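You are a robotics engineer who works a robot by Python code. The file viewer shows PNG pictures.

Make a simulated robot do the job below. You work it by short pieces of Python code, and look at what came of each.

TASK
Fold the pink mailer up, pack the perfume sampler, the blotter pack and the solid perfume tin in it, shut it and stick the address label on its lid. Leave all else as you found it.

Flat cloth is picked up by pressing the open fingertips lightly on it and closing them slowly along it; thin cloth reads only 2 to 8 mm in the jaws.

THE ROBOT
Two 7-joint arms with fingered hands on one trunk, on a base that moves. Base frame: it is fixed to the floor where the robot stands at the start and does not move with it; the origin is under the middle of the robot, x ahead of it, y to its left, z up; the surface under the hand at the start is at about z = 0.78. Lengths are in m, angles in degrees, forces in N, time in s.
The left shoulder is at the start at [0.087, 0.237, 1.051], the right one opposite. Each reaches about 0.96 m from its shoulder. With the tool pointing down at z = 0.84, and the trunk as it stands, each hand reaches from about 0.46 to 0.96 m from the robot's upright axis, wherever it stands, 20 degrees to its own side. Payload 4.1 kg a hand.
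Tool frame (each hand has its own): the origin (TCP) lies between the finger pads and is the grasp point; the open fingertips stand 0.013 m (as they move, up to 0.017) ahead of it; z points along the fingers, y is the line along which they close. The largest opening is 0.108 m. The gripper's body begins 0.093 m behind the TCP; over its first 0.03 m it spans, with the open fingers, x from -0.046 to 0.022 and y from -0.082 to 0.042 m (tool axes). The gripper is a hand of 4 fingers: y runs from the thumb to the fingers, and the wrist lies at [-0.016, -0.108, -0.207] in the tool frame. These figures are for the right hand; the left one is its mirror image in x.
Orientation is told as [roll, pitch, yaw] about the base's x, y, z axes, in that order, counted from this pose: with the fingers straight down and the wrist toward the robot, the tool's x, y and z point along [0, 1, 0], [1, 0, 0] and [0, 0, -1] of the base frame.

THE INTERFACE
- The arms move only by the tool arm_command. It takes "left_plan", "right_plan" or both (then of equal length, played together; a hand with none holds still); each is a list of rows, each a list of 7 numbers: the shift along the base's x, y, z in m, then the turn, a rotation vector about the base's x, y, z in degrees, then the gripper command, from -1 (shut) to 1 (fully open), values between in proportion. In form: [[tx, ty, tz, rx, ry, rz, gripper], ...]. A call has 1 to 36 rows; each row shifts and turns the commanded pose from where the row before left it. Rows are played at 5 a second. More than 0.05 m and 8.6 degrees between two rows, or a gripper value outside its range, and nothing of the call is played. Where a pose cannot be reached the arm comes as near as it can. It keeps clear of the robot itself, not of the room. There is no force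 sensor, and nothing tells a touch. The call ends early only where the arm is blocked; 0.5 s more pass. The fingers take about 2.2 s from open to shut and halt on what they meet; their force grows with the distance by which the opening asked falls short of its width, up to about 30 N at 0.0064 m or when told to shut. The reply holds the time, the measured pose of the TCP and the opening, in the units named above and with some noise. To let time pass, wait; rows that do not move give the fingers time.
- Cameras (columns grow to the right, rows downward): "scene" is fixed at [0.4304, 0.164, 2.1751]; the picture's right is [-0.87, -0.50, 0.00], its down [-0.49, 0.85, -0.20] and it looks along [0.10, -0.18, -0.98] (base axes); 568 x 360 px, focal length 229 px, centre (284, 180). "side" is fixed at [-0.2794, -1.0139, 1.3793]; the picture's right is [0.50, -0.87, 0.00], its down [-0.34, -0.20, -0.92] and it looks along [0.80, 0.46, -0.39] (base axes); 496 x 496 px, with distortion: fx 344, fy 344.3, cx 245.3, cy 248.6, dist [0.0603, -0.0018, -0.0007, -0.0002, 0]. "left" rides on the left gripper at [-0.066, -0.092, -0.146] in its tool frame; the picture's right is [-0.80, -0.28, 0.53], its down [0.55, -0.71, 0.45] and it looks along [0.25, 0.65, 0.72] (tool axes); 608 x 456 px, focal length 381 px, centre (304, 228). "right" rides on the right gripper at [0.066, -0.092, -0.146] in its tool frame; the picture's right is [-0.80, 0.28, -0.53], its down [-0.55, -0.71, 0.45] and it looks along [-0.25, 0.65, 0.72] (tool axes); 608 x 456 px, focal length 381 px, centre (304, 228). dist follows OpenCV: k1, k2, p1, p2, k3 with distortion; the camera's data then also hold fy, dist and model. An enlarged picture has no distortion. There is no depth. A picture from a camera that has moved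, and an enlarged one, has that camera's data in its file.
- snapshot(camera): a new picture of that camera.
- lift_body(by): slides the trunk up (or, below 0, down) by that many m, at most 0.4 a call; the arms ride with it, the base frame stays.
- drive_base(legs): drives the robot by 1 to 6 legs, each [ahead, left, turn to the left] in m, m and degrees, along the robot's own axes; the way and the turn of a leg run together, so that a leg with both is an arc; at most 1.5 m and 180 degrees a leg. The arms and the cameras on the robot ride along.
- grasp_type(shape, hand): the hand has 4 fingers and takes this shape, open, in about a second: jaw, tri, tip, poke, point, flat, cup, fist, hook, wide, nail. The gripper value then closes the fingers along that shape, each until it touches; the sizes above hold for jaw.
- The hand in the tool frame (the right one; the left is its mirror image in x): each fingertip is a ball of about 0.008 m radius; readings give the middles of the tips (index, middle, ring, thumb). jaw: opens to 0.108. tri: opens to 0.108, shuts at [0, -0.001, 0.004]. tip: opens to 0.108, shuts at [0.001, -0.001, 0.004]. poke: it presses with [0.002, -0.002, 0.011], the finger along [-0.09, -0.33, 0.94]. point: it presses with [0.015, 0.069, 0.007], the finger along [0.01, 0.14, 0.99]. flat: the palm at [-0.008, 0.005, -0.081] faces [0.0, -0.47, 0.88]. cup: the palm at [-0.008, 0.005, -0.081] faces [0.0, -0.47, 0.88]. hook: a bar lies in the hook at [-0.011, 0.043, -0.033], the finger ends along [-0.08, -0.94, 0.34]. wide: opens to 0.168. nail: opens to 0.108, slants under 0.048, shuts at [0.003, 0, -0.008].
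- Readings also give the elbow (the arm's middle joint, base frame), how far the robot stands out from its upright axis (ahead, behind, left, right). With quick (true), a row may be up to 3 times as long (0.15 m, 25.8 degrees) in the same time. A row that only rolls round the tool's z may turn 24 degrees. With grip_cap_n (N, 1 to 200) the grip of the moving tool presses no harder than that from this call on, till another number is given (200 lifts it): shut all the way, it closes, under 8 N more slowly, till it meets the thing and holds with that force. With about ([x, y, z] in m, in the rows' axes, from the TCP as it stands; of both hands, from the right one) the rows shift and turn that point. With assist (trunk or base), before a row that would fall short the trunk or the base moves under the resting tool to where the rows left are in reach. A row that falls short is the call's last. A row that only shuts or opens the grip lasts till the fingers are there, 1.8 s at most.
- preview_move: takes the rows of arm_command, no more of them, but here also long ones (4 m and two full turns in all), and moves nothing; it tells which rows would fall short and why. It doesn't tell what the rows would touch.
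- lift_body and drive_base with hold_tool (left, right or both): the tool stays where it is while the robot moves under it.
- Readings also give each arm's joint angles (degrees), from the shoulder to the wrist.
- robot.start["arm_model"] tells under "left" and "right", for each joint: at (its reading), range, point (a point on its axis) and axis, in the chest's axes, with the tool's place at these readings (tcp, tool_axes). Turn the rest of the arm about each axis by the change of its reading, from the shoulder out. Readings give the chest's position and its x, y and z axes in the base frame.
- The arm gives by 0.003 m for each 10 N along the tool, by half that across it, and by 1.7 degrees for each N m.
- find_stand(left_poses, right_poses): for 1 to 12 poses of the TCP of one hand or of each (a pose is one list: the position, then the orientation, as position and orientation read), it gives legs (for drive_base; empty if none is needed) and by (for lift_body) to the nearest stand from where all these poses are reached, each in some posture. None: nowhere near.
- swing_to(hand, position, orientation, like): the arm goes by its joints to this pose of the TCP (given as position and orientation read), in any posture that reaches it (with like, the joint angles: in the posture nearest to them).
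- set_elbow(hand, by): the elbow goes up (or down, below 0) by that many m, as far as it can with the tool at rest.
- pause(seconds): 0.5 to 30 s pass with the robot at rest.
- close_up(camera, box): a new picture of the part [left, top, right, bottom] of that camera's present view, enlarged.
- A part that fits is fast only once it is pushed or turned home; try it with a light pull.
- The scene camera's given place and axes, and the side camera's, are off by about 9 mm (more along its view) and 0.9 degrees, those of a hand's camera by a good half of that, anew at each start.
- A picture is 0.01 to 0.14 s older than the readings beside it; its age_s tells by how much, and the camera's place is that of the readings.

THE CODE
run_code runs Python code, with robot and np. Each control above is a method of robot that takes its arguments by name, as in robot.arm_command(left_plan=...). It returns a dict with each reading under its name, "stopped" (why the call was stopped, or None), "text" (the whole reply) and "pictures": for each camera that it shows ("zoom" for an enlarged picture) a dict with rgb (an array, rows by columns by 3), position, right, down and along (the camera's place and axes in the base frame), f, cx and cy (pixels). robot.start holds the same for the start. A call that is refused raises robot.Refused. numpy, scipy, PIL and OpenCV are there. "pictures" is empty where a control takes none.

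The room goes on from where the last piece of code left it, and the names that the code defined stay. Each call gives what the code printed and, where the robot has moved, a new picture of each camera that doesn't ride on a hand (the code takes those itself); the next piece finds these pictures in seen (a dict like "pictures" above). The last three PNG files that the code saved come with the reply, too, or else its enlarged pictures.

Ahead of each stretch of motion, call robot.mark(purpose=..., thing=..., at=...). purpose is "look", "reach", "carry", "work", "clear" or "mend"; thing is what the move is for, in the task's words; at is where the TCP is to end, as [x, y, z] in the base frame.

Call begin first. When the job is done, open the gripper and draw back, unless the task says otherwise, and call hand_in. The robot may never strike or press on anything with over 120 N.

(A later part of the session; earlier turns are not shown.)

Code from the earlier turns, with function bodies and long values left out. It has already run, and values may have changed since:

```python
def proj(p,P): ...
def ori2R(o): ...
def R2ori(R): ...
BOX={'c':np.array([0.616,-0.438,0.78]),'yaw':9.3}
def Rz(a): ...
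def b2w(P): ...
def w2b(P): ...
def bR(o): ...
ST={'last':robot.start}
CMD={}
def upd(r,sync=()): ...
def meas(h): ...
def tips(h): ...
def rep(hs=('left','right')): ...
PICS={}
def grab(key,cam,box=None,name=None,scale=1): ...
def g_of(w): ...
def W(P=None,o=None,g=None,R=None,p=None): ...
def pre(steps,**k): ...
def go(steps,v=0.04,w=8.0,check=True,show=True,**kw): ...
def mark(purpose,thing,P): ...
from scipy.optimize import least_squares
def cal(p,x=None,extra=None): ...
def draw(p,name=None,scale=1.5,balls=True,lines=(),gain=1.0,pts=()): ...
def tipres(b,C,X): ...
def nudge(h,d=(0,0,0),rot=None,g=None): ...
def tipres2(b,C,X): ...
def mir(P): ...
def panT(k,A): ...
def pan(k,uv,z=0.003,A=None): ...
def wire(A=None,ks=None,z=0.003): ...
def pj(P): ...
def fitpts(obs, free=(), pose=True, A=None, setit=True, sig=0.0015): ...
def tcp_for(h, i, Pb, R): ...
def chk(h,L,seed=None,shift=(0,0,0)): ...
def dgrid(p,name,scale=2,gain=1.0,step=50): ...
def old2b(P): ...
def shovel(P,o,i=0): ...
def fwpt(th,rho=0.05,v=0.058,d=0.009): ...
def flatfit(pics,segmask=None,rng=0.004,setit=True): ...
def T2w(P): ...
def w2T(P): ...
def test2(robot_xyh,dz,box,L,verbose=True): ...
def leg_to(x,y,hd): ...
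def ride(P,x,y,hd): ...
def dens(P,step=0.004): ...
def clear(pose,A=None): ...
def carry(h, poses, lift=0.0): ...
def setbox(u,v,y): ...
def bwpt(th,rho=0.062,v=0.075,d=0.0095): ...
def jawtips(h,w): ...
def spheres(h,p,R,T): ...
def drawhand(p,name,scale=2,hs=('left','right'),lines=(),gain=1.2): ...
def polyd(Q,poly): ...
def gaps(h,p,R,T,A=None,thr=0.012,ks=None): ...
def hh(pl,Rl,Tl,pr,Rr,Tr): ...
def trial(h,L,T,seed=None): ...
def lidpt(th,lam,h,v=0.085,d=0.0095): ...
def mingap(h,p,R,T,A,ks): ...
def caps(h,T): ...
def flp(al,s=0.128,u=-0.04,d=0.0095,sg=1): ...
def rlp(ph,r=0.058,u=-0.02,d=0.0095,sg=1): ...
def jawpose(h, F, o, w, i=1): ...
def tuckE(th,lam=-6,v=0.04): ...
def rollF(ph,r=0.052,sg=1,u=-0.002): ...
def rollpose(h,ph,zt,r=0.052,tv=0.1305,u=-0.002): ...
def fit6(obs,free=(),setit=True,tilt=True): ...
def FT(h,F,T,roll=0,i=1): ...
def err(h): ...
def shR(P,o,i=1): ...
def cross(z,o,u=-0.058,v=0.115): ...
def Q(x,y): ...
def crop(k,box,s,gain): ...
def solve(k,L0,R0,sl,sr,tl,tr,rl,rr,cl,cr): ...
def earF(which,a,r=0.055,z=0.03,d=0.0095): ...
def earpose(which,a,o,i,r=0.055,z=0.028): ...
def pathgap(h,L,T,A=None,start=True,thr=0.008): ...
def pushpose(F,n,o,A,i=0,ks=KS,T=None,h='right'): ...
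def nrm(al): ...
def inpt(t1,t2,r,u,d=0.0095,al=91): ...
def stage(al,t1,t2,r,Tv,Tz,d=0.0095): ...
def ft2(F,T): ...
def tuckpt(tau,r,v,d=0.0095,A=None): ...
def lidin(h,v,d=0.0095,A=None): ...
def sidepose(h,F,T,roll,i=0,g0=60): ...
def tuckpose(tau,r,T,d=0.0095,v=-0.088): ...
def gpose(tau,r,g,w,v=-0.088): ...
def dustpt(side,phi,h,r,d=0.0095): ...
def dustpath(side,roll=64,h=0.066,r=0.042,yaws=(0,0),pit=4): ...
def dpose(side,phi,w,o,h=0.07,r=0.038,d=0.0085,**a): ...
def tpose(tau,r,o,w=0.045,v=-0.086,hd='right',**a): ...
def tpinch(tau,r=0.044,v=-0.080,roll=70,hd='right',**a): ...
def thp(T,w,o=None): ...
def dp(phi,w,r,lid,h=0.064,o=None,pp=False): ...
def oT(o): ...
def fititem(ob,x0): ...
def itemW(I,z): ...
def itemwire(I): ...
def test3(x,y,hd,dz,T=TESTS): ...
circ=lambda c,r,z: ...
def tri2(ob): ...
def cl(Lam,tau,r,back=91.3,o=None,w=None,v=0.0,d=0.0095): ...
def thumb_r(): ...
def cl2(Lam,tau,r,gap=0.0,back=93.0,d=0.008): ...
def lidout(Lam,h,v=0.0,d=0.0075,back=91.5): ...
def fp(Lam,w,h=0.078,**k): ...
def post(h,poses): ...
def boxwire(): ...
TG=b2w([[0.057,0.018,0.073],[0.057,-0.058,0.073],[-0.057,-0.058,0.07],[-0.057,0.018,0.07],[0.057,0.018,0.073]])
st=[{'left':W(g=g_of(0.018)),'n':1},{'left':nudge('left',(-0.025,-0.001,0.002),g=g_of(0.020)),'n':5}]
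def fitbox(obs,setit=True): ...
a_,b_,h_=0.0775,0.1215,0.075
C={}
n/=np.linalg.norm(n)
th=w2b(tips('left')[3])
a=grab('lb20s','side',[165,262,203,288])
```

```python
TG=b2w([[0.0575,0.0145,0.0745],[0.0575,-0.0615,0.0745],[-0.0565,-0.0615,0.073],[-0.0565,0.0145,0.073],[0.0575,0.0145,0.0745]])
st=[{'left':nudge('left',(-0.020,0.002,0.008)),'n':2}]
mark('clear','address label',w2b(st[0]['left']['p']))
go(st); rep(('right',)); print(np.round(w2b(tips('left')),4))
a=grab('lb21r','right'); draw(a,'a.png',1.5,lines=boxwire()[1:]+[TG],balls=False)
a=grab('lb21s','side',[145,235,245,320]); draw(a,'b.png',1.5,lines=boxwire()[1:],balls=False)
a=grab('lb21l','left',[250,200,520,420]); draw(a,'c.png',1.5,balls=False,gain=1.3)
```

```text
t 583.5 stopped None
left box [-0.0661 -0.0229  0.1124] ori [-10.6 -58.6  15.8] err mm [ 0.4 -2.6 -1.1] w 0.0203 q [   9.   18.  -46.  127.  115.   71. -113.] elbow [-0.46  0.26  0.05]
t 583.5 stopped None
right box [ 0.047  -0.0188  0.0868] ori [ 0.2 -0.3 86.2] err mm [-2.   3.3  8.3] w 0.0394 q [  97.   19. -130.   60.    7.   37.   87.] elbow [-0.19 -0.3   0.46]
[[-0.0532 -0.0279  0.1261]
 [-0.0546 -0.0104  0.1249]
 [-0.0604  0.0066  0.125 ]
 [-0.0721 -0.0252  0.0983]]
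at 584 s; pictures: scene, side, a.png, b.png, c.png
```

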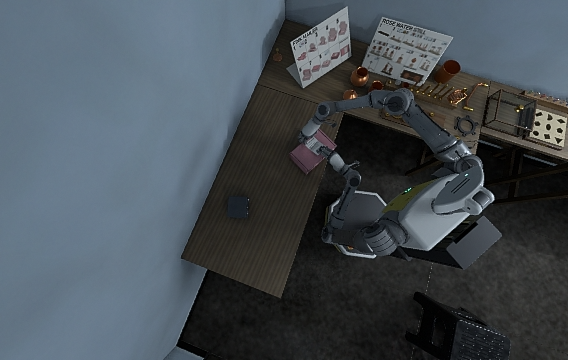

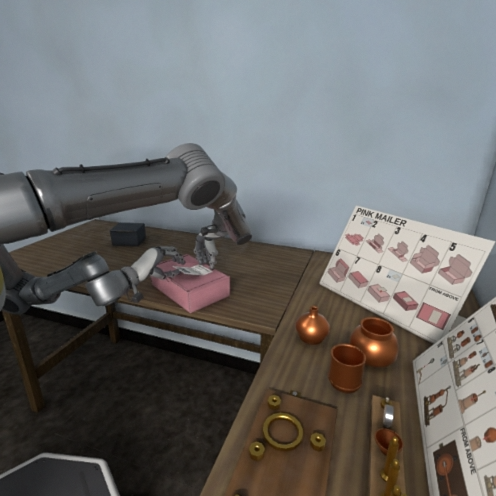

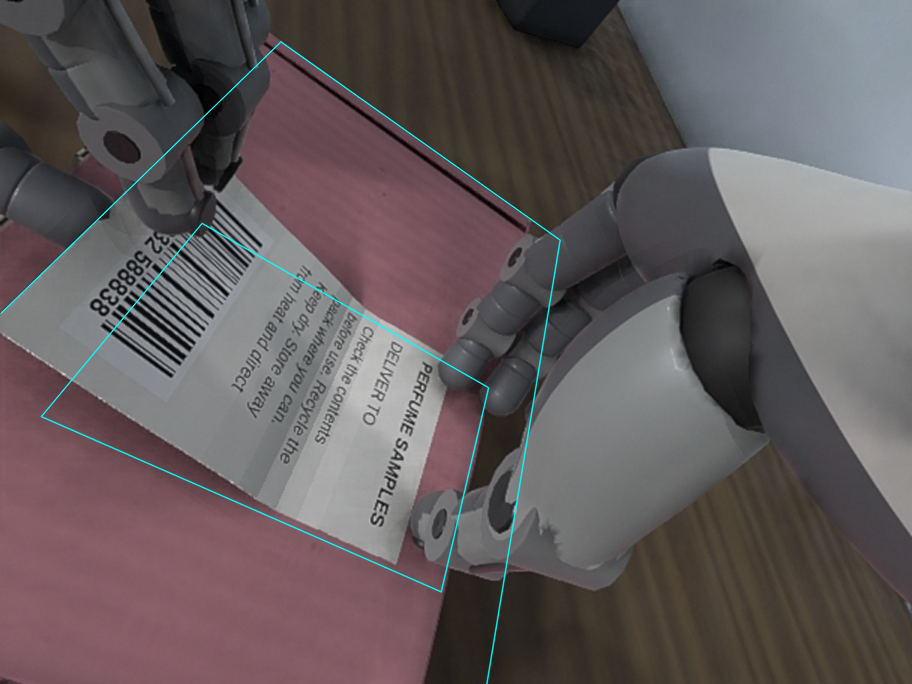

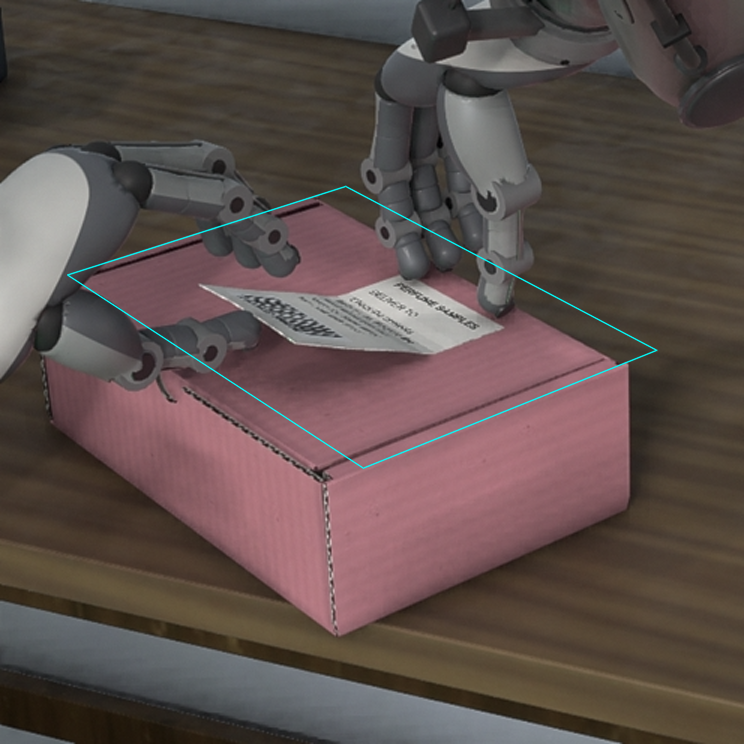

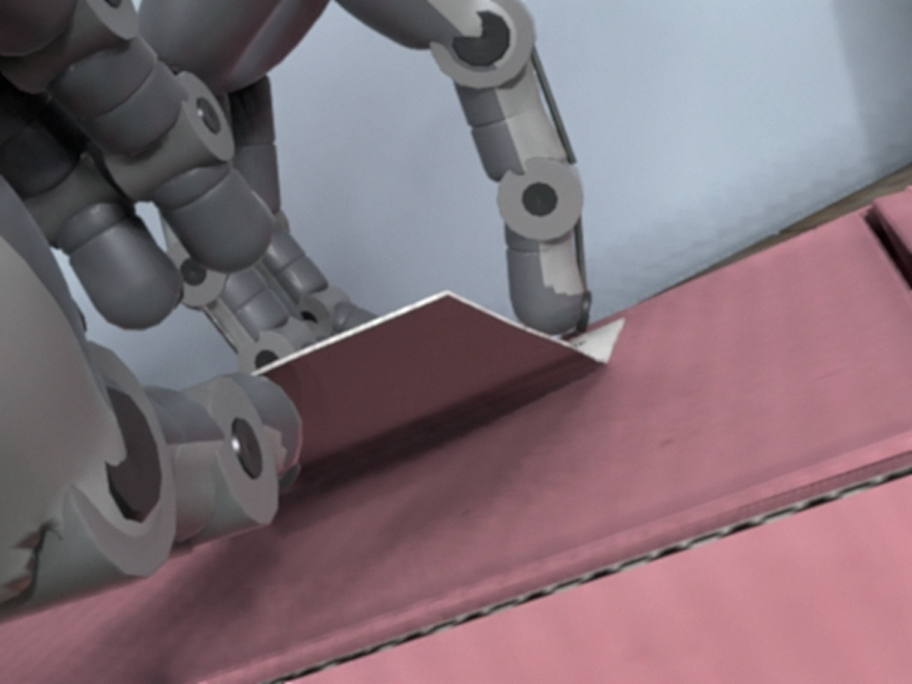

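```python
print(ST['last']['right_fingertips'],ST['last']['left_fingertips'])
print('cmd ori',np.round(R2ori(Rz(-BOX['yaw'])@CMD['left']['R']),1))
a=grab('lb22r','right',[0,80,140,220]); draw(a,'a.png',1.5,balls=True,gain=1.4)
a=grab('lb22l','left',[270,275,380,375]); draw(a,'b.png',1.5,balls=True,gain=1.8)
a=grab('lb22s','side',[158,258,200,288]); draw(a,'c.png',1.5,balls=True,gain=1.4)
```

```text
[[0.0092, 0.0266, 0.0043], [-0.0102, 0.0284, 0.0045], [-0.0281, 0.0283, 0.0001], [-0.0019, -0.0259, 0.0025]] [[-0.0077, 0.0175, 0.0038], [0.0098, 0.0182, 0.0041], [0.0273, 0.0178, 0.0], [-0.0002, -0.0154, 0.002]]
cmd ori [-10.8 -58.5  16.4]
at 584 s; pictures: a.png, b.png, c.png
```

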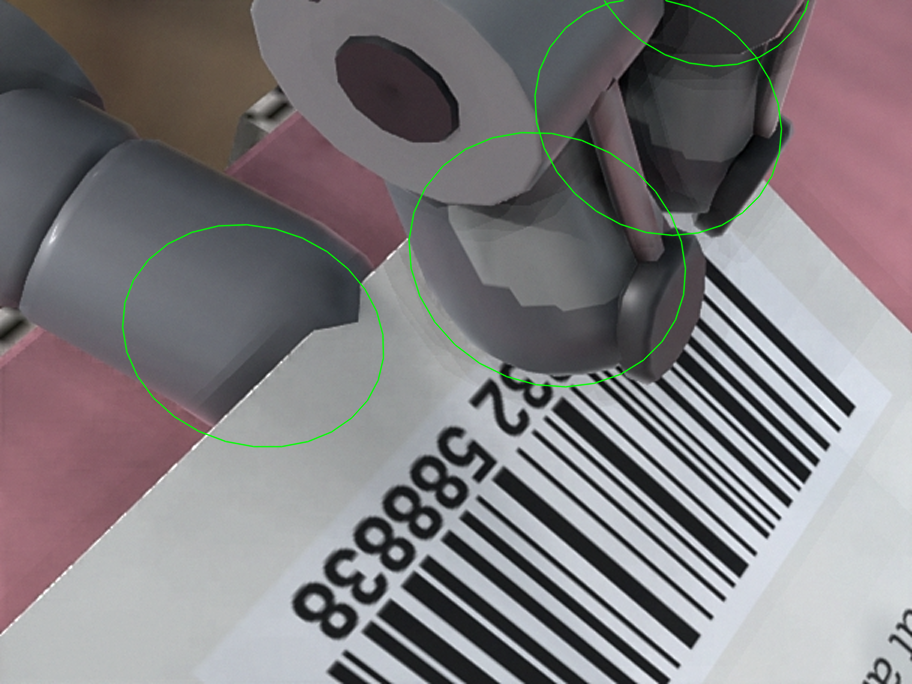

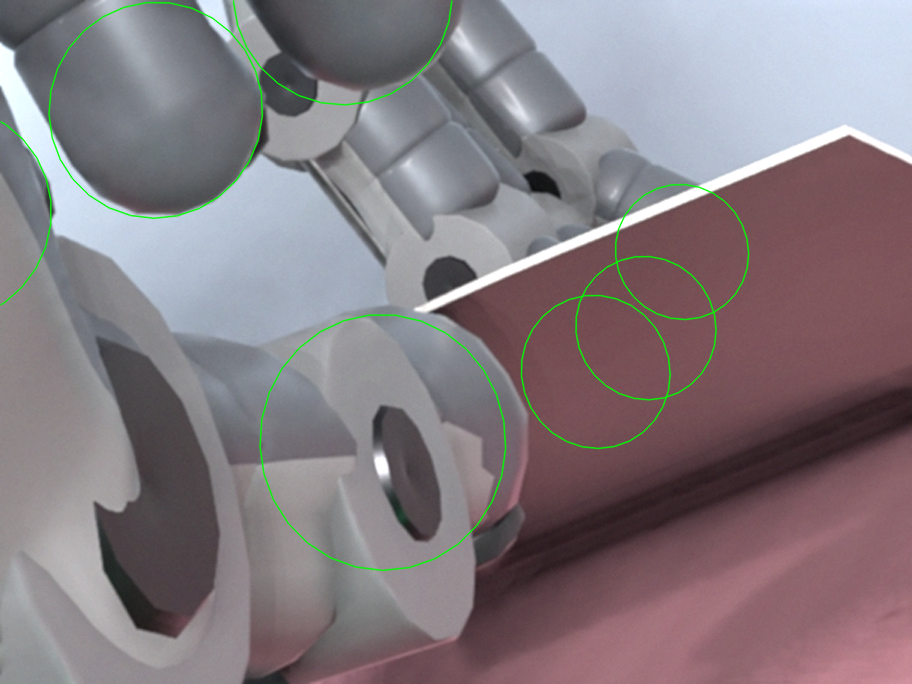

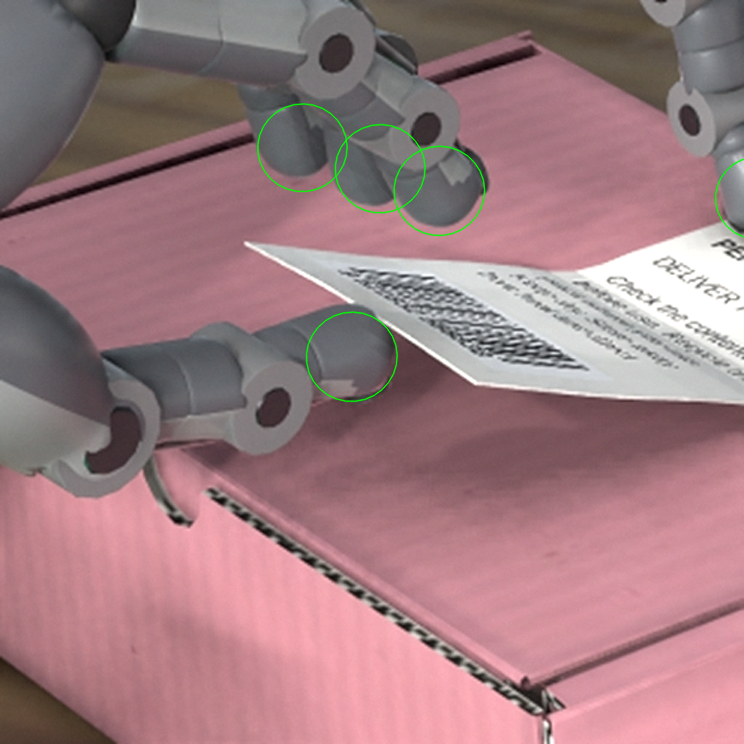

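```python
print(ST['last']['time'])
for i in range(2):
    r=upd(robot.pause(seconds=0.5)); print(r['time'],r['right_fingertips'],r['left_fingertips'],err('left'),err('right'),r['left_grip_width'],r['right_grip_width'])
a=grab('lb23r','right'); draw(a,'a.png',1.5,lines=boxwire()[1:]+[TG],balls=False)
a=grab('lb23s','side',[145,235,245,320]); draw(a,'b.png',1.5,lines=boxwire()[1:],balls=False)
a=grab('lb23c','scene',[276,115,342,181]); draw(a,'c.png',1.5,lines=boxwire()[1:],balls=False,gain=1.3)
```

```text
583.5
584.1 [[0.0092, 0.0266, 0.0043], [-0.0102, 0.0286, 0.005], [-0.0281, 0.0283, 0.0001], [-0.0021, -0.0269, 0.0027]] [[-0.0077, 0.0175, 0.0038], [0.0098, 0.0182, 0.0041], [0.0273, 0.0178, 0.0], [0.0002, -0.017, 0.0034]] [ 0.119  -3.2175 -0.9   ] [-1.8596  3.3344  8.3   ] 0.0201 0.0382
584.7 [[0.0094, 0.0268, 0.004], [-0.01, 0.0282, 0.0039], [-0.0281, 0.0283, 0.0001], [-0.0021, -0.0269, 0.0027]] [[-0.0077, 0.0175, 0.0038], [0.0098, 0.0182, 0.0041], [0.0273, 0.0178, 0.0], [0.0004, -0.019, 0.003]] [ 0.2981 -2.1139 -1.    ] [-1.7343  3.2688  8.    ] 0.0213 0.0386
at 585 s; pictures: scene, side, a.png, b.png, c.png
```

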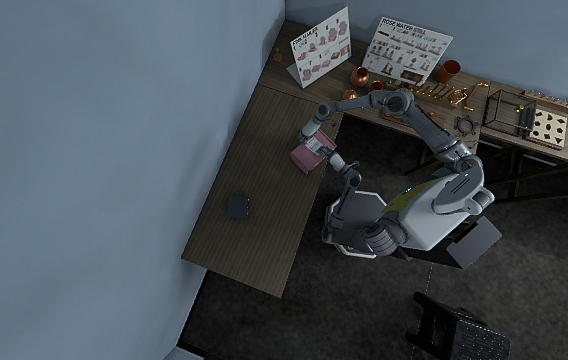

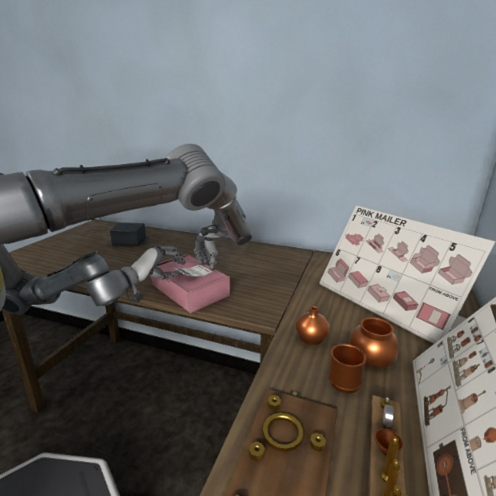

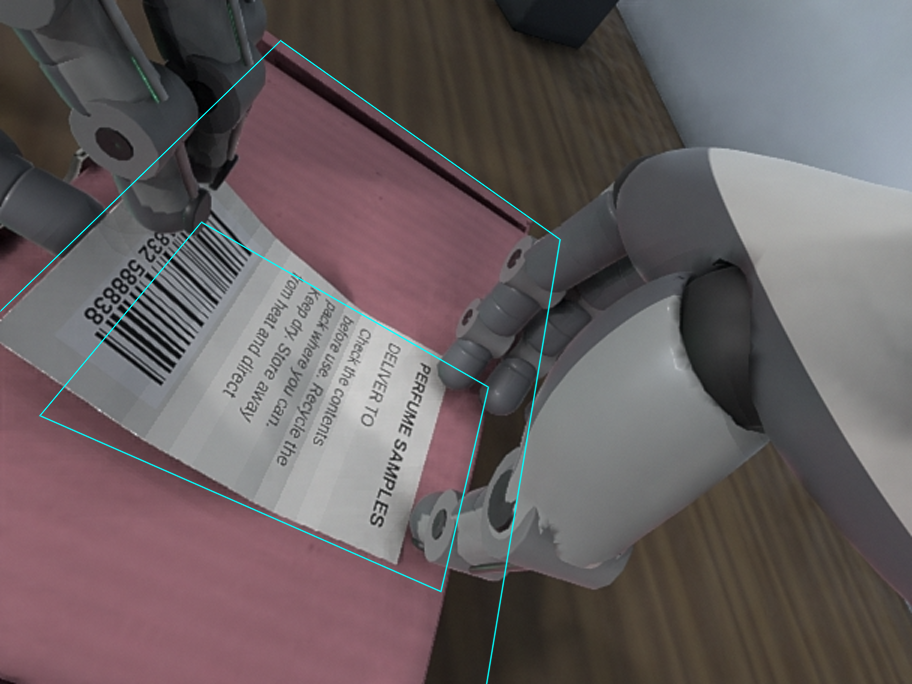

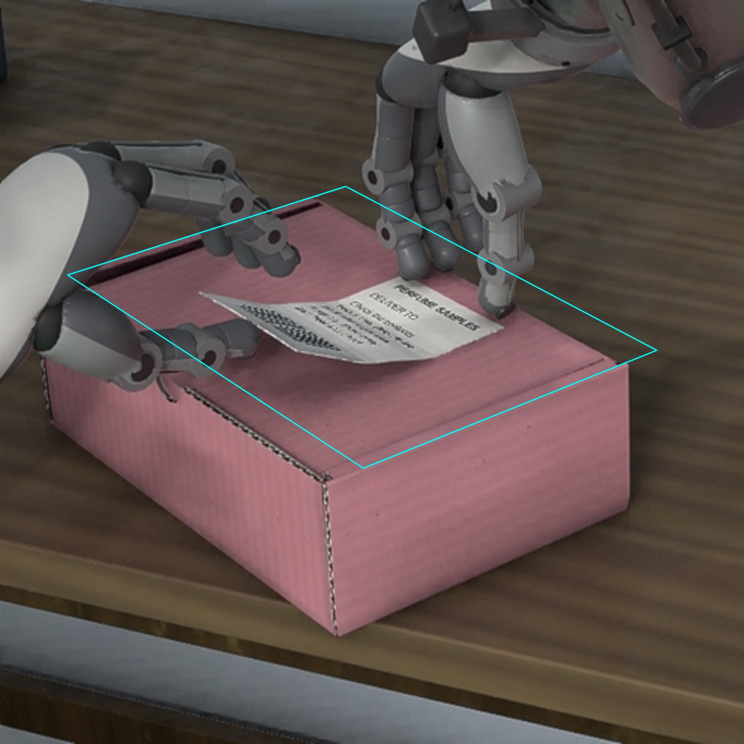

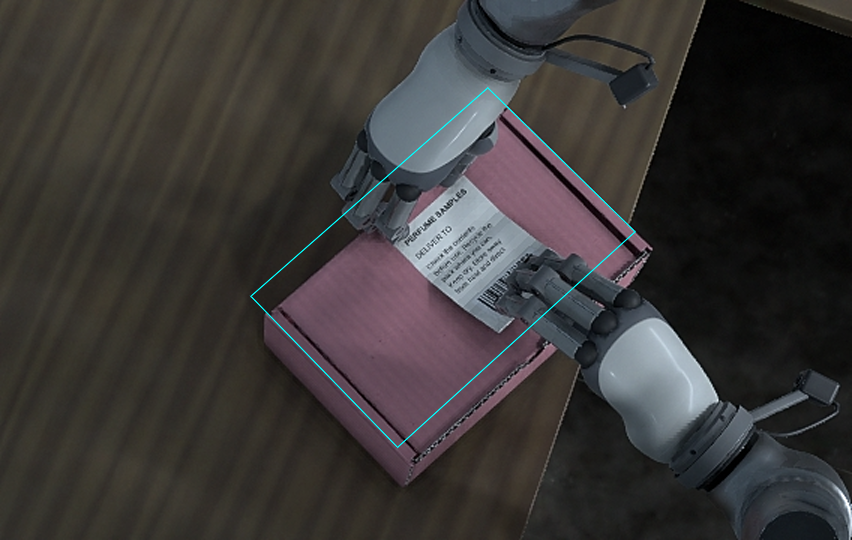

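```python
fitbox([('lb23s',(-a_,-b_,h_),(326,480),1.5),('lb23s',(a_,-b_,h_),(629,364),1.5),('lb23s',(a_,b_,h_),(321,201),1.5),('lb23s',(-a_,-b_,0),(337,635),1.5),('lb23s',(-a_,b_,0),(52,420),1.5),
        ('lb23c',(a_,b_,h_),(265,312),1.5),('lb23c',(-a_,b_,h_),(413,462),1.5),('lb23c',(-a_,-b_,h_),(651,251),1.5)])
print('box T',w2T(BOX['c']),'FR corner T',w2T(b2w([-a_,-b_,0])),BOX)
rep()
pl,Rl=meas('left'); Tl=np.array(ST['last']['left_fingertips']); print(np.round(w2b(tips('left')),4))
for w in(0.085,0.10):
  for yw in(0,10,20,30,40):
    for vt in(-0.09,-0.10):
        T_=jawtips('right',w); pit=-np.degrees(np.arcsin(0.021/(T_[1,1]-T_[3,1])))
        o=[0,pit,yw]; P=jawpose('right',[-0.088,vt,0.061],o,w,3); F=P+T_@ori2R(o).T
        print(w,yw,vt,round(pit),hh(pl,Rl,Tl,b2w(P),bR(o),T_),np.round(F[:3],3).tolist())
```

```text
shift mm [-16.6   0.4] yaw -0.56 res [-0.   0.6 -1.5 -0.3 -0.6 -3.  -0.1  2.1  0.8  2.4  0.7 -0.7 -1.7  0.8 -0.3 -1.5]
box T [-0.0735  0.1201  0.    ] FR corner T [-0.1974  0.0465  0.    ] {'c': array([ 0.5227, -0.3295,  0.78  ]), 'yaw': np.float64(-17.900518177851126)}
t 584.7 stopped None
left box [-0.0495 -0.0233  0.1125] ori [-10.4 -58.6  16.4] err mm [ 0.3 -2.1 -1. ] w 0.0213 q [   9.   18.  -46.  128.  115.   71. -113.] elbow [-0.44  0.26  0.05]
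right box [ 0.064  -0.0186  0.0865] ori [ 0.4 -0.4 86.7] err mm [-1.8  3.3  8. ] w 0.0386 q [  96.   19. -130.   60.    7.   37.   87.] elbow [-0.17 -0.31  0.46]
[[-0.0365 -0.0281  0.1262]
 [-0.0381 -0.0107  0.125 ]
 [-0.0441  0.0062  0.1251]
 [-0.0564 -0.0255  0.0947]]
0.085 0 -0.09 -12 palm-cam 14 [[0.01, -0.076, 0.08], [0.011, -0.095, 0.08], [0.01, -0.113, 0.084]]
0.085 0 -0.1 -12 palm-cam 13 [[0.01, -0.086, 0.08], [0.011, -0.105, 0.08], [0.01, -0.123, 0.084]]
0.085 10 -0.09 -12 f0-palm 14 [[0.006, -0.059, 0.08], [0.01, -0.078, 0.08], [0.012, -0.095, 0.084]]
0.085 10 -0.1 -12 palm-cam 18 [[0.006, -0.069, 0.08], [0.01, -0.088, 0.08], [0.012, -0.105, 0.084]]
0.085 20 -0.09 -12 f0-palm 7 [[-0.001, -0.043, 0.08], [0.006, -0.061, 0.08], [0.012, -0.078, 0.084]]
0.085 20 -0.1 -12 f0-f0 16 [[-0.001, -0.053, 0.08], [0.006, -0.071, 0.08], [0.012, -0.088, 0.084]]
0.085 30 -0.09 -12 f0-f0 -4 [[-0.01, -0.029, 0.08], [-0.0, -0.045, 0.08], [0.008, -0.061, 0.084]]
0.085 30 -0.1 -12 f0-f0 2 [[-0.01, -0.039, 0.08], [-0.0, -0.055, 0.08], [0.008, -0.071, 0.084]]
0.085 40 -0.09 -12 f0-f0 -16 [[-0.022, -0.016, 0.08], [-0.009, -0.03, 0.08], [0.001, -0.045, 0.084]]
0.085 40 -0.1 -12 f0-f0 -12 [[-0.022, -0.026, 0.08], [-0.009, -0.04, 0.08], [0.001, -0.055, 0.084]]
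0.1 0 -0.09 -11 palm-cam 12 [[0.025, -0.075, 0.08], [0.026, -0.094, 0.08], [0.025, -0.112, 0.084]]
0.1 0 -0.1 -11 palm-cam 11 [[0.025, -0.085, 0.08], [0.026, -0.104, 0.08], [0.025, -0.122, 0.084]]
0.1 10 -0.09 -11 f0-palm 14 [[0.02, -0.055, 0.08], [0.024, -0.074, 0.08], [0.027, -0.092, 0.084]]
0.1 10 -0.1 -11 palm-cam 16 [[0.02, -0.065, 0.08], [0.024, -0.084, 0.08], [0.027, -0.102, 0.084]]
0.1 20 -0.09 -11 f0-palm 5 [[0.013, -0.037, 0.08], [0.02, -0.055, 0.08], [0.025, -0.072, 0.084]]
0.1 20 -0.1 -11 f0-palm 14 [[0.013, -0.047, 0.08], [0.02, -0.065, 0.08], [0.025, -0.082, 0.084]]
0.1 30 -0.09 -11 f0-palm -4 [[0.002, -0.02, 0.08], [0.012, -0.036, 0.08], [0.021, -0.052, 0.084]]
0.1 30 -0.1 -11 f0-f0 4 [[0.002, -0.03, 0.08], [0.012, -0.046, 0.08], [0.021, -0.062, 0.084]]
0.1 40 -0.09 -11 f0-f0 -12 [[-0.012, -0.006, 0.08], [0.001, -0.02, 0.08], [0.012, -0.034, 0.084]]
0.1 40 -0.1 -11 f0-f0 -10 [[-0.012, -0.016, 0.08], [0.001, -0.03, 0.08], [0.012, -0.044, 0.084]]
at 585 s; pictures: none, as the robot has not moved
```

```python
TG=b2w([[0.0575,0.0145,0.0745],[0.0575,-0.0615,0.0745],[-0.0565,-0.0615,0.073],[-0.0565,0.0145,0.073],[0.0575,0.0145,0.0745]])
st=[{'left':nudge('left',(-0.008,0.001,0.0)),'n':4}]
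mark('clear','address label',w2b(st[0]['left']['p']))
r=go(st); print(r['right_fingertips'],r['left_fingertips'],err('right'))
a=grab('lb24r','right'); draw(a,'a.png',1.5,lines=boxwire()[1:]+[TG],balls=False)
a=grab('lb24s','side',[145,235,245,320]); draw(a,'b.png',1.5,lines=boxwire()[1:],balls=False)
a=grab('lb24l','left',[250,200,520,420]); draw(a,'c.png',1.5,balls=False,gain=1.3)
```

```text
t 586.2 stopped None
left box [-0.0578 -0.0222  0.1146] ori [-10.5 -58.7  16.2] err mm [-0.  -2.   1.1] w 0.0189 q [   8.   18.  -46.  129.  114.   71. -114.] elbow [-0.45  0.26  0.05]
[[0.0094, 0.0268, 0.004], [-0.0106, 0.0268, 0.0037], [-0.0281, 0.0283, 0.0001], [-0.0005, -0.0225, 0.0018]] [[-0.0077, 0.0175, 0.0038], [0.0098, 0.0182, 0.0041], [0.0273, 0.0178, 0.0], [0.0015, -0.0195, 0.0042]] [-0.8876  2.4846  8.7   ]
at 586 s; pictures: scene, side, a.png, b.png, c.png
```

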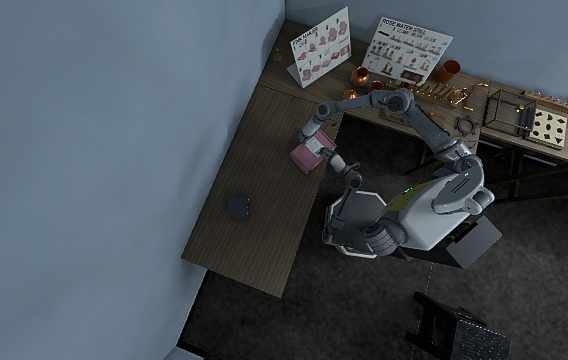

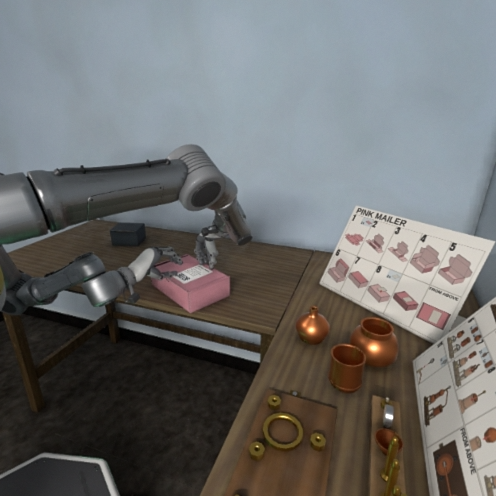

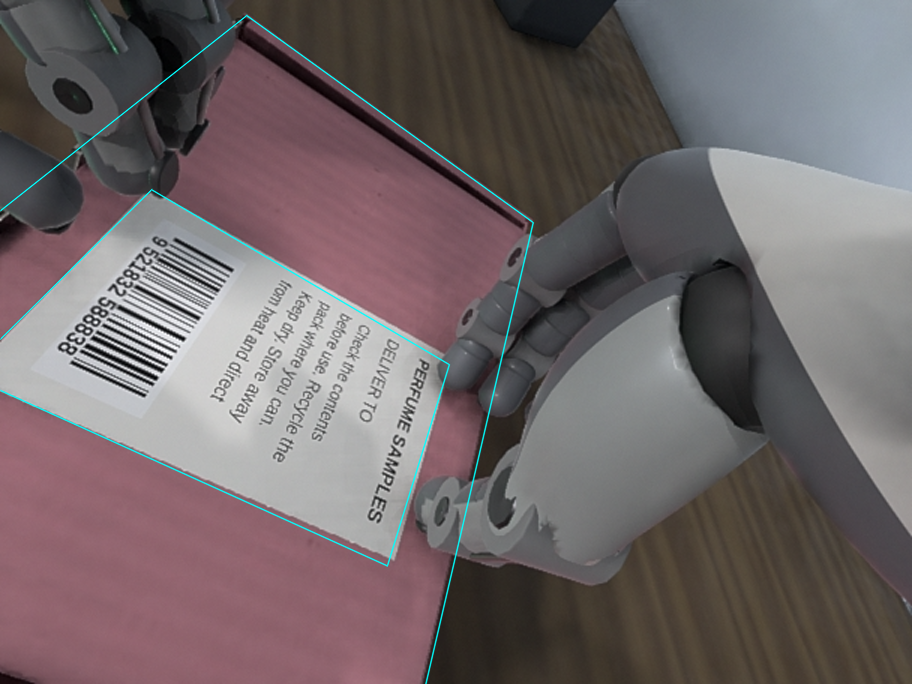

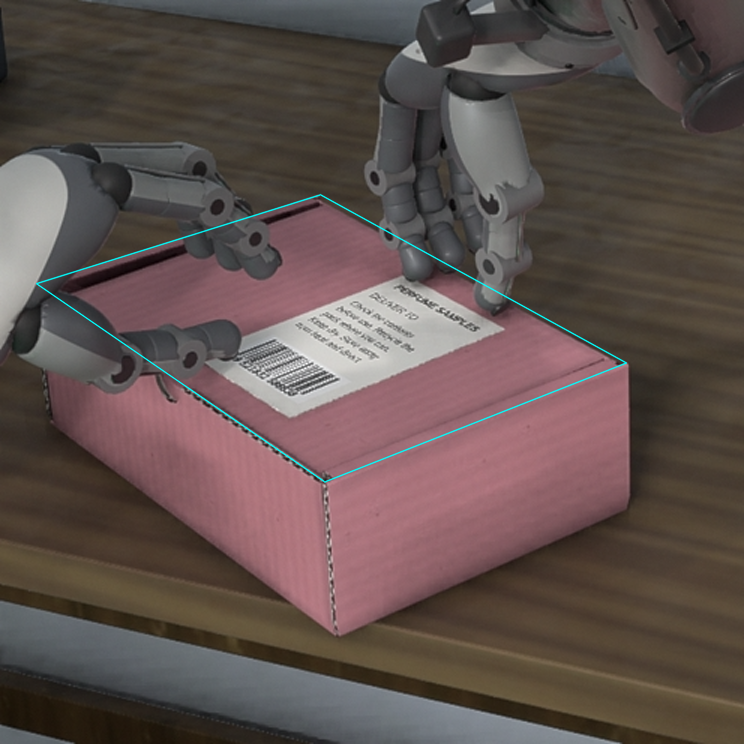

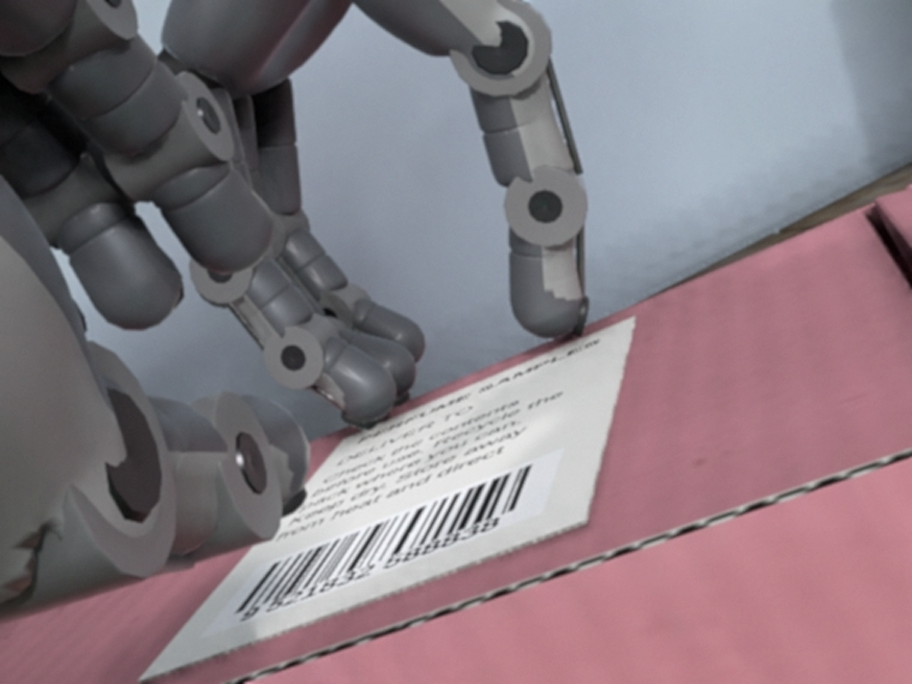

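```python
steps=[{'left':W([-0.085,-0.020,0.112],[-5,-56,8],g=g_of(0.010)),'right':W([0.062,-0.019,0.105]),'n':2},
       {'left':W([-0.105,-0.020,0.092],[0,-54,2],g=g_of(0.005)),'right':W([0.054,-0.019,0.112]),'n':1},
       {'left':W([-0.104,-0.020,0.060],[0,-53,1]),'right':W([0.048,-0.019,0.112]),'n':2},
       {'left':W([-0.094,-0.020,0.055],[0,-53,1]),'n':1},
       {'left':W([-0.048,-0.020,0.055],[0,-53,1]),'n':5}]
post('left',[(s['left']['p'],s['left']['R']) for s in steps])
if pre(steps):
    mark('mend','pink mailer',[-0.048,-0.020,0.055])
    go(steps); print(w2T(ST['last']['left_elbow']))
    a=grab('lb25r','right'); draw(a,'a.png',1.5,balls=False)
    a=grab('lb25s','side',[150,230,260,320]); draw(a,'b.png',1.5,balls=False)
    a=grab('lb25c','scene',[276,115,342,181]); draw(a,'c.png',1.5,balls=False,gain=1.3)
```

```text
left [   6.   20.  -46.  133.  119.   70. -119.] e 0.000 0.0 margin 11 elbow [0.168 0.078 0.827] wrist [ 0.216 -0.25   0.915]
left [   4.   22.  -48.  134.  120.   70. -120.] e 0.000 0.0 margin 10 elbow [0.16  0.094 0.829] wrist [ 0.2   -0.238  0.905]
left [   3.   23.  -49.  130.  119.   67. -116.] e 0.000 0.0 margin 14 elbow [0.156 0.102 0.83 ] wrist [ 0.203 -0.235  0.877]
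left [   4.   23.  -48.  129.  120.   66. -115.] e 0.000 0.0 margin 15 elbow [0.162 0.099 0.831] wrist [ 0.212 -0.238  0.872]
left [   9.   23.  -46.  124.  124.   65. -114.] e 0.000 0.0 margin 20 elbow [0.197 0.084 0.837] wrist [ 0.256 -0.252  0.872]
11 rows; every row is in reach
t 589.0 stopped None
left box [-0.047  -0.0214  0.0567] ori [ -0.1 -53.2   1.2] err mm [ 1.  -1.4  1.7] w 0.0055 q [   9.   23.  -46.  124.  124.   66. -114.] elbow [-0.44  0.3   0.06]
right box [ 0.047  -0.0177  0.1124] ori [ 0.2 -0.2 86.9] err mm [-1.   1.3  0.4] w 0.0395 q [ 100.   22. -129.   68.    6.   34.   89.] elbow [-0.17 -0.32  0.49]
[-0.3317  0.5808  0.0567]
at 589 s; pictures: scene, side, a.png, b.png, c.png
```

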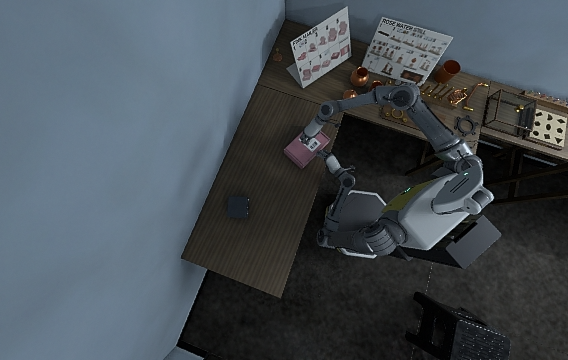

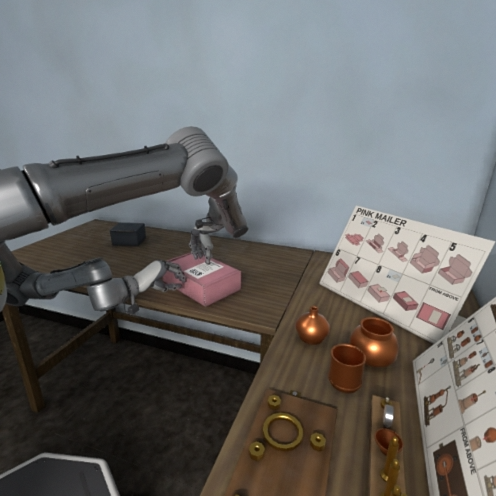

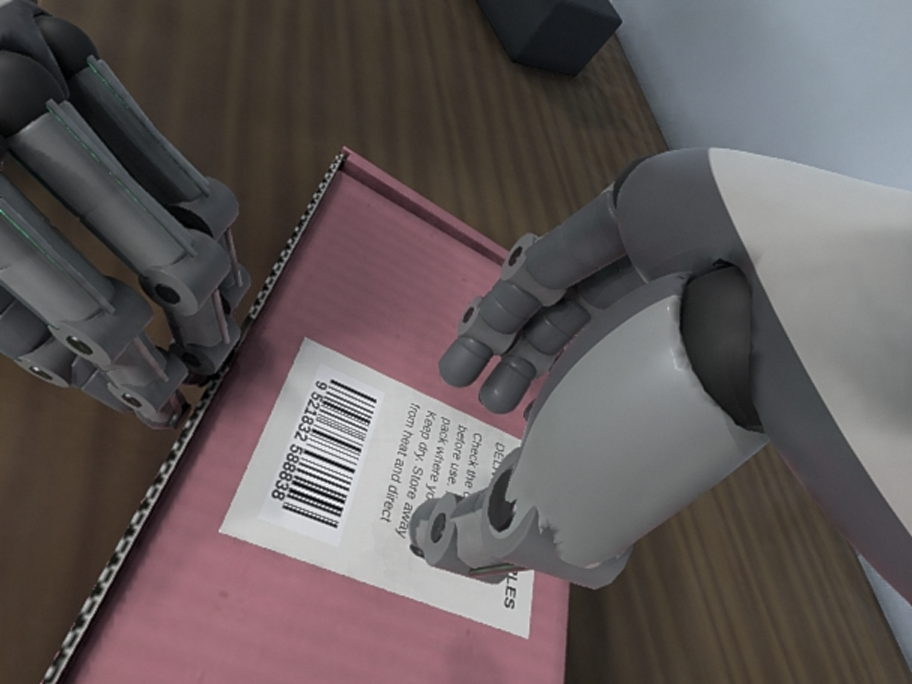

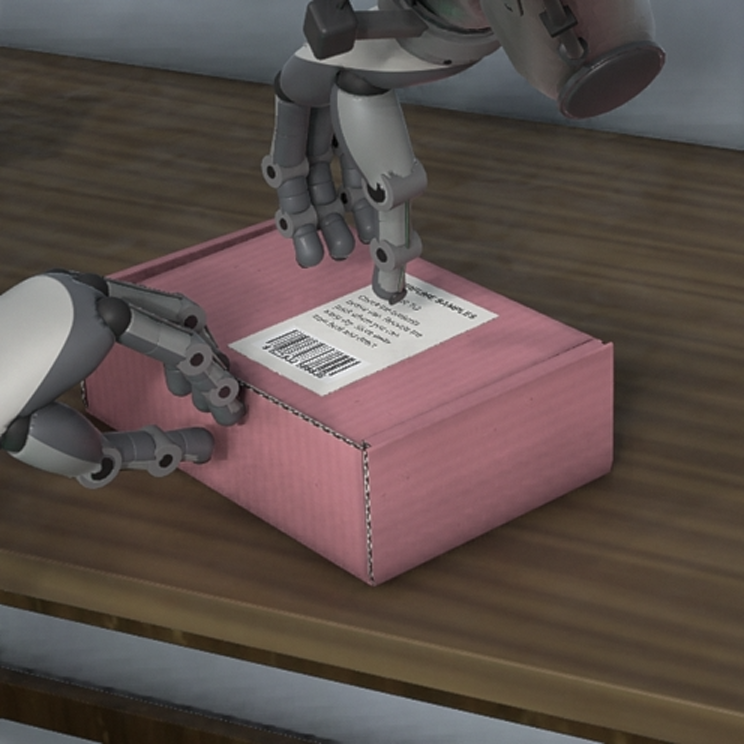

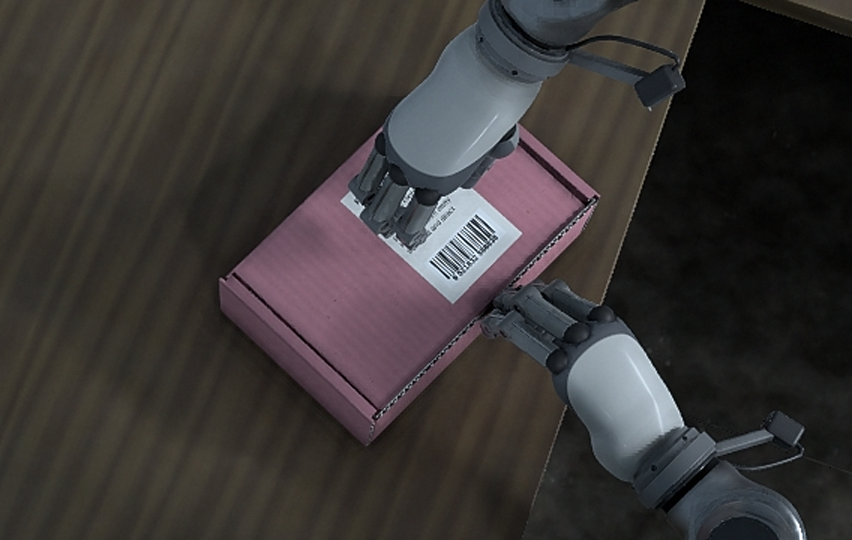

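```python
fitbox([('lb25s',(-a_,-b_,h_),(366,449),1.5),('lb25s',(a_,-b_,h_),(612,343),1.5),('lb25s',(-a_,-b_,0),(372,586),1.5),('lb25s',(a_,-b_,0),(611,472),1.5),
        ('lb25c',(a_,b_,h_),(220,279),1.5),('lb25c',(-a_,b_,h_),(372,421),1.5),('lb25c',(-a_,-b_,h_),(599,197),1.5),('lb25r',(-a_,b_,h_),(344,147),1.5)])
print('box T',w2T(BOX['c']),'FR corner T',w2T(b2w([-a_,-b_,0])))
C={}
for k,ob in {'farR':[('lb25s',(498,315),1.5),('lb25r',(528,638),1.5)],'nearR':[('lb25s',(321,396),1.5),('lb25r',(219,532),1.5),('lb25c',(522,232),1.5)],'nearL':[('lb25s',(228,344),1.5),('lb25r',(305,338),1.5),('lb25c',(452,303),1.5)]}.items():
    X,e=tri2(ob); C[k]=w2b(X); print(k,np.round(w2b(X),4),round(e*1000,1))
rep()
vc=(C['nearR'][1]+C['nearL'][1])/2; uc=(C['nearR'][0]+C['farR'][0])/2; print(uc,vc)
oP=[0,0,87]
pl,Rl=meas('left'); Tl=np.array(ST['last']['left_fingertips']); Tr=jawtips('right',0.04)
for u in(uc-0.001,uc-0.040): print(hh(pl,Rl,Tl,b2w([u,vc,0.085]),bR(oP),Tr),np.round([u,vc,0.085]+Tr@ori2R(oP).T,3).tolist())
P=[uc-0.001,vc-0.002,0.0795]
mark('work','address label',P)
r=go([{'right':W([P[0],P[1],0.092],oP),'n':2},{'right':W(P,oP),'n':3},{'right':W(),'n':2}])
print(np.round(w2b(tips('right')),4))
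a=grab('lb26r','right'); draw(a,'a.png',1.5,balls=False,lines=boxwire()[1:])
a=grab('lb26s','side',[150,230,260,320]); draw(a,'b.png',1.5,balls=False,lines=boxwire()[1:])
```

```text
shift mm [48.6  3.6] yaw 3.22 res [ 0.  -0.3 -1.  -0.7  0.4  1.4 -0.4  0.5  0.1 -0.9 -0.  -0.3 -0.4 -0.7  0.2 -1.2]
box T [-0.0285  0.1015  0.    ] FR corner T [-0.1481  0.021   0.    ]
farR [ 0.0575 -0.0603  0.0755] 0.3
nearR [-0.056  -0.0617  0.0717] 1.0
nearL [-0.0565  0.0144  0.0718] 0.5
t 589.0 stopped None
left box [-0.0969 -0.0196  0.0567] ori [ -0.1 -53.2  -2. ] err mm [ 0.9 -1.4  1.7] w 0.0055 q [   9.   23.  -46.  124.  124.   66. -114.] elbow [-0.47  0.32  0.06]
right box [-0.0028 -0.0212  0.1124] ori [ 0.2 -0.2 83.7] err mm [-1.   1.3  0.4] w 0.0395 q [ 100.   22. -129.   68.    6.   34.   89.] elbow [-0.24 -0.31  0.49]
0.0007439774563376515 -0.023613441145450047
f2-f0 66 [[-0.008, 0.004, 0.081], [0.011, 0.004, 0.081], [0.029, 0.003, 0.085], [0.0, -0.052, 0.082]]
f2-f0 29 [[-0.047, 0.004, 0.081], [-0.028, 0.004, 0.081], [-0.01, 0.003, 0.085], [-0.039, -0.052, 0.082]]
t 590.8 stopped None
right box [-0.0013 -0.0226  0.0838] ori [ 0.2 -0.3 87.2] err mm [-1.1  3.   4.3] w 0.0359 q [  96.   20. -129.   62.    5.   37.   85.] elbow [-0.23 -0.31  0.46]
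[[-0.0077 -0.0015  0.0812]
 [ 0.0091  0.0029  0.0812]
 [ 0.0281  0.0043  0.0838]
 [-0.0018 -0.0376  0.0833]]
at 591 s; pictures: scene, side, a.png, b.png
```

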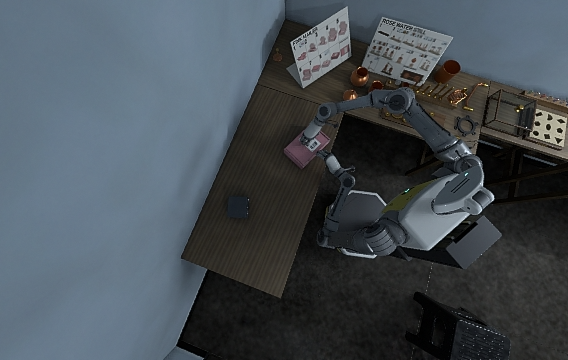

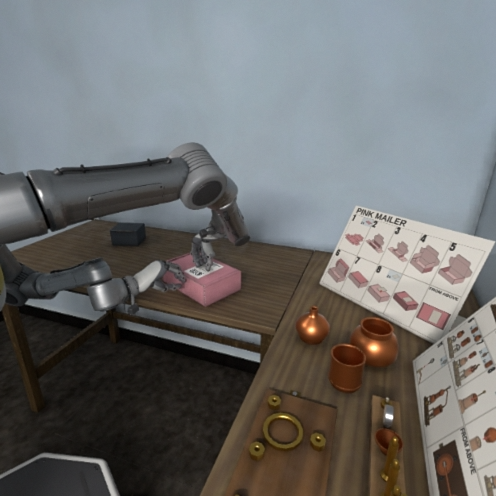

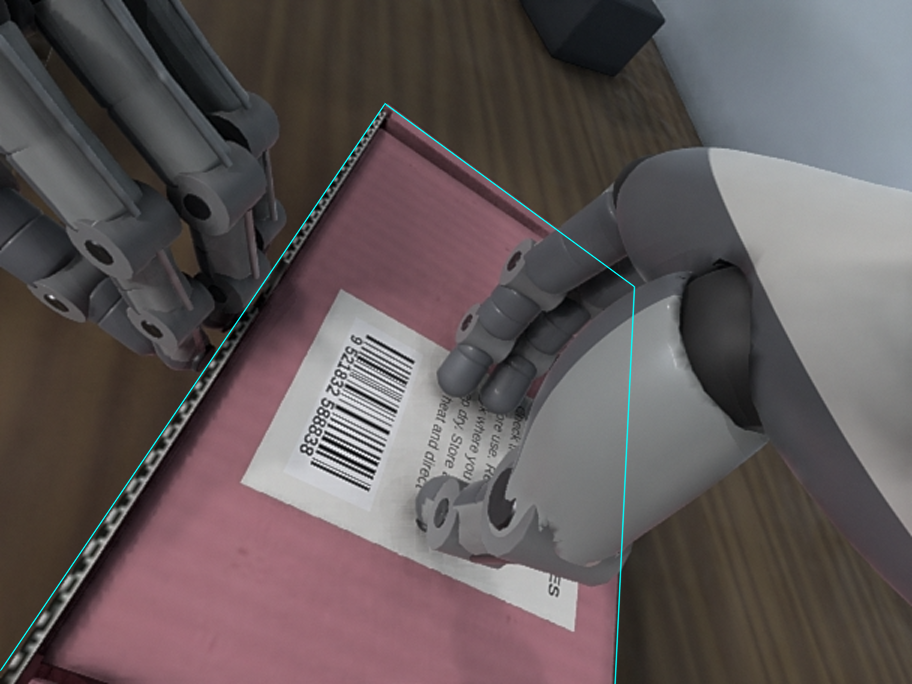

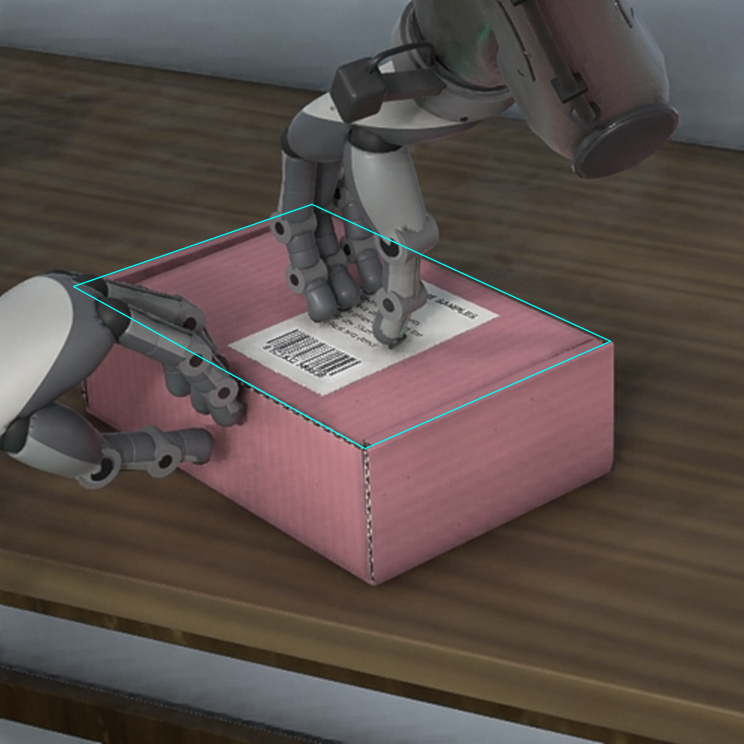

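```python
P=[uc-0.039,vc-0.002,0.0775]
mark('work','address label',P)
r=go([{'right':W([uc-0.005,P[1],0.095]),'n':1},{'right':W([P[0]+0.002,P[1],0.094]),'n':2},{'right':W(P),'n':3},{'right':W(),'n':2}])
print(np.round(w2b(tips('right')),4))
a=grab('lb27r','right'); draw(a,'a.png',1.5,balls=False,lines=boxwire()[1:])
a=grab('lb27s','side',[150,230,260,320]); draw(a,'b.png',1.5,balls=False,lines=boxwire()[1:])
```

```text
t 592.5 stopped None
right box [-0.0385 -0.0244  0.0838] ori [ 0.1 -0.3 87.1] err mm [-0.2  1.2  6.3] w 0.0403 q [  98.   24. -127.   74.    3.   30.   86.] elbow [-0.23 -0.33  0.48]
[[-0.0466  0.0041  0.0788]
 [-0.0272  0.0018  0.079 ]
 [-0.0089  0.0024  0.0838]
 [-0.0378 -0.053   0.0803]]
at 593 s; pictures: scene, side, a.png, b.png
```

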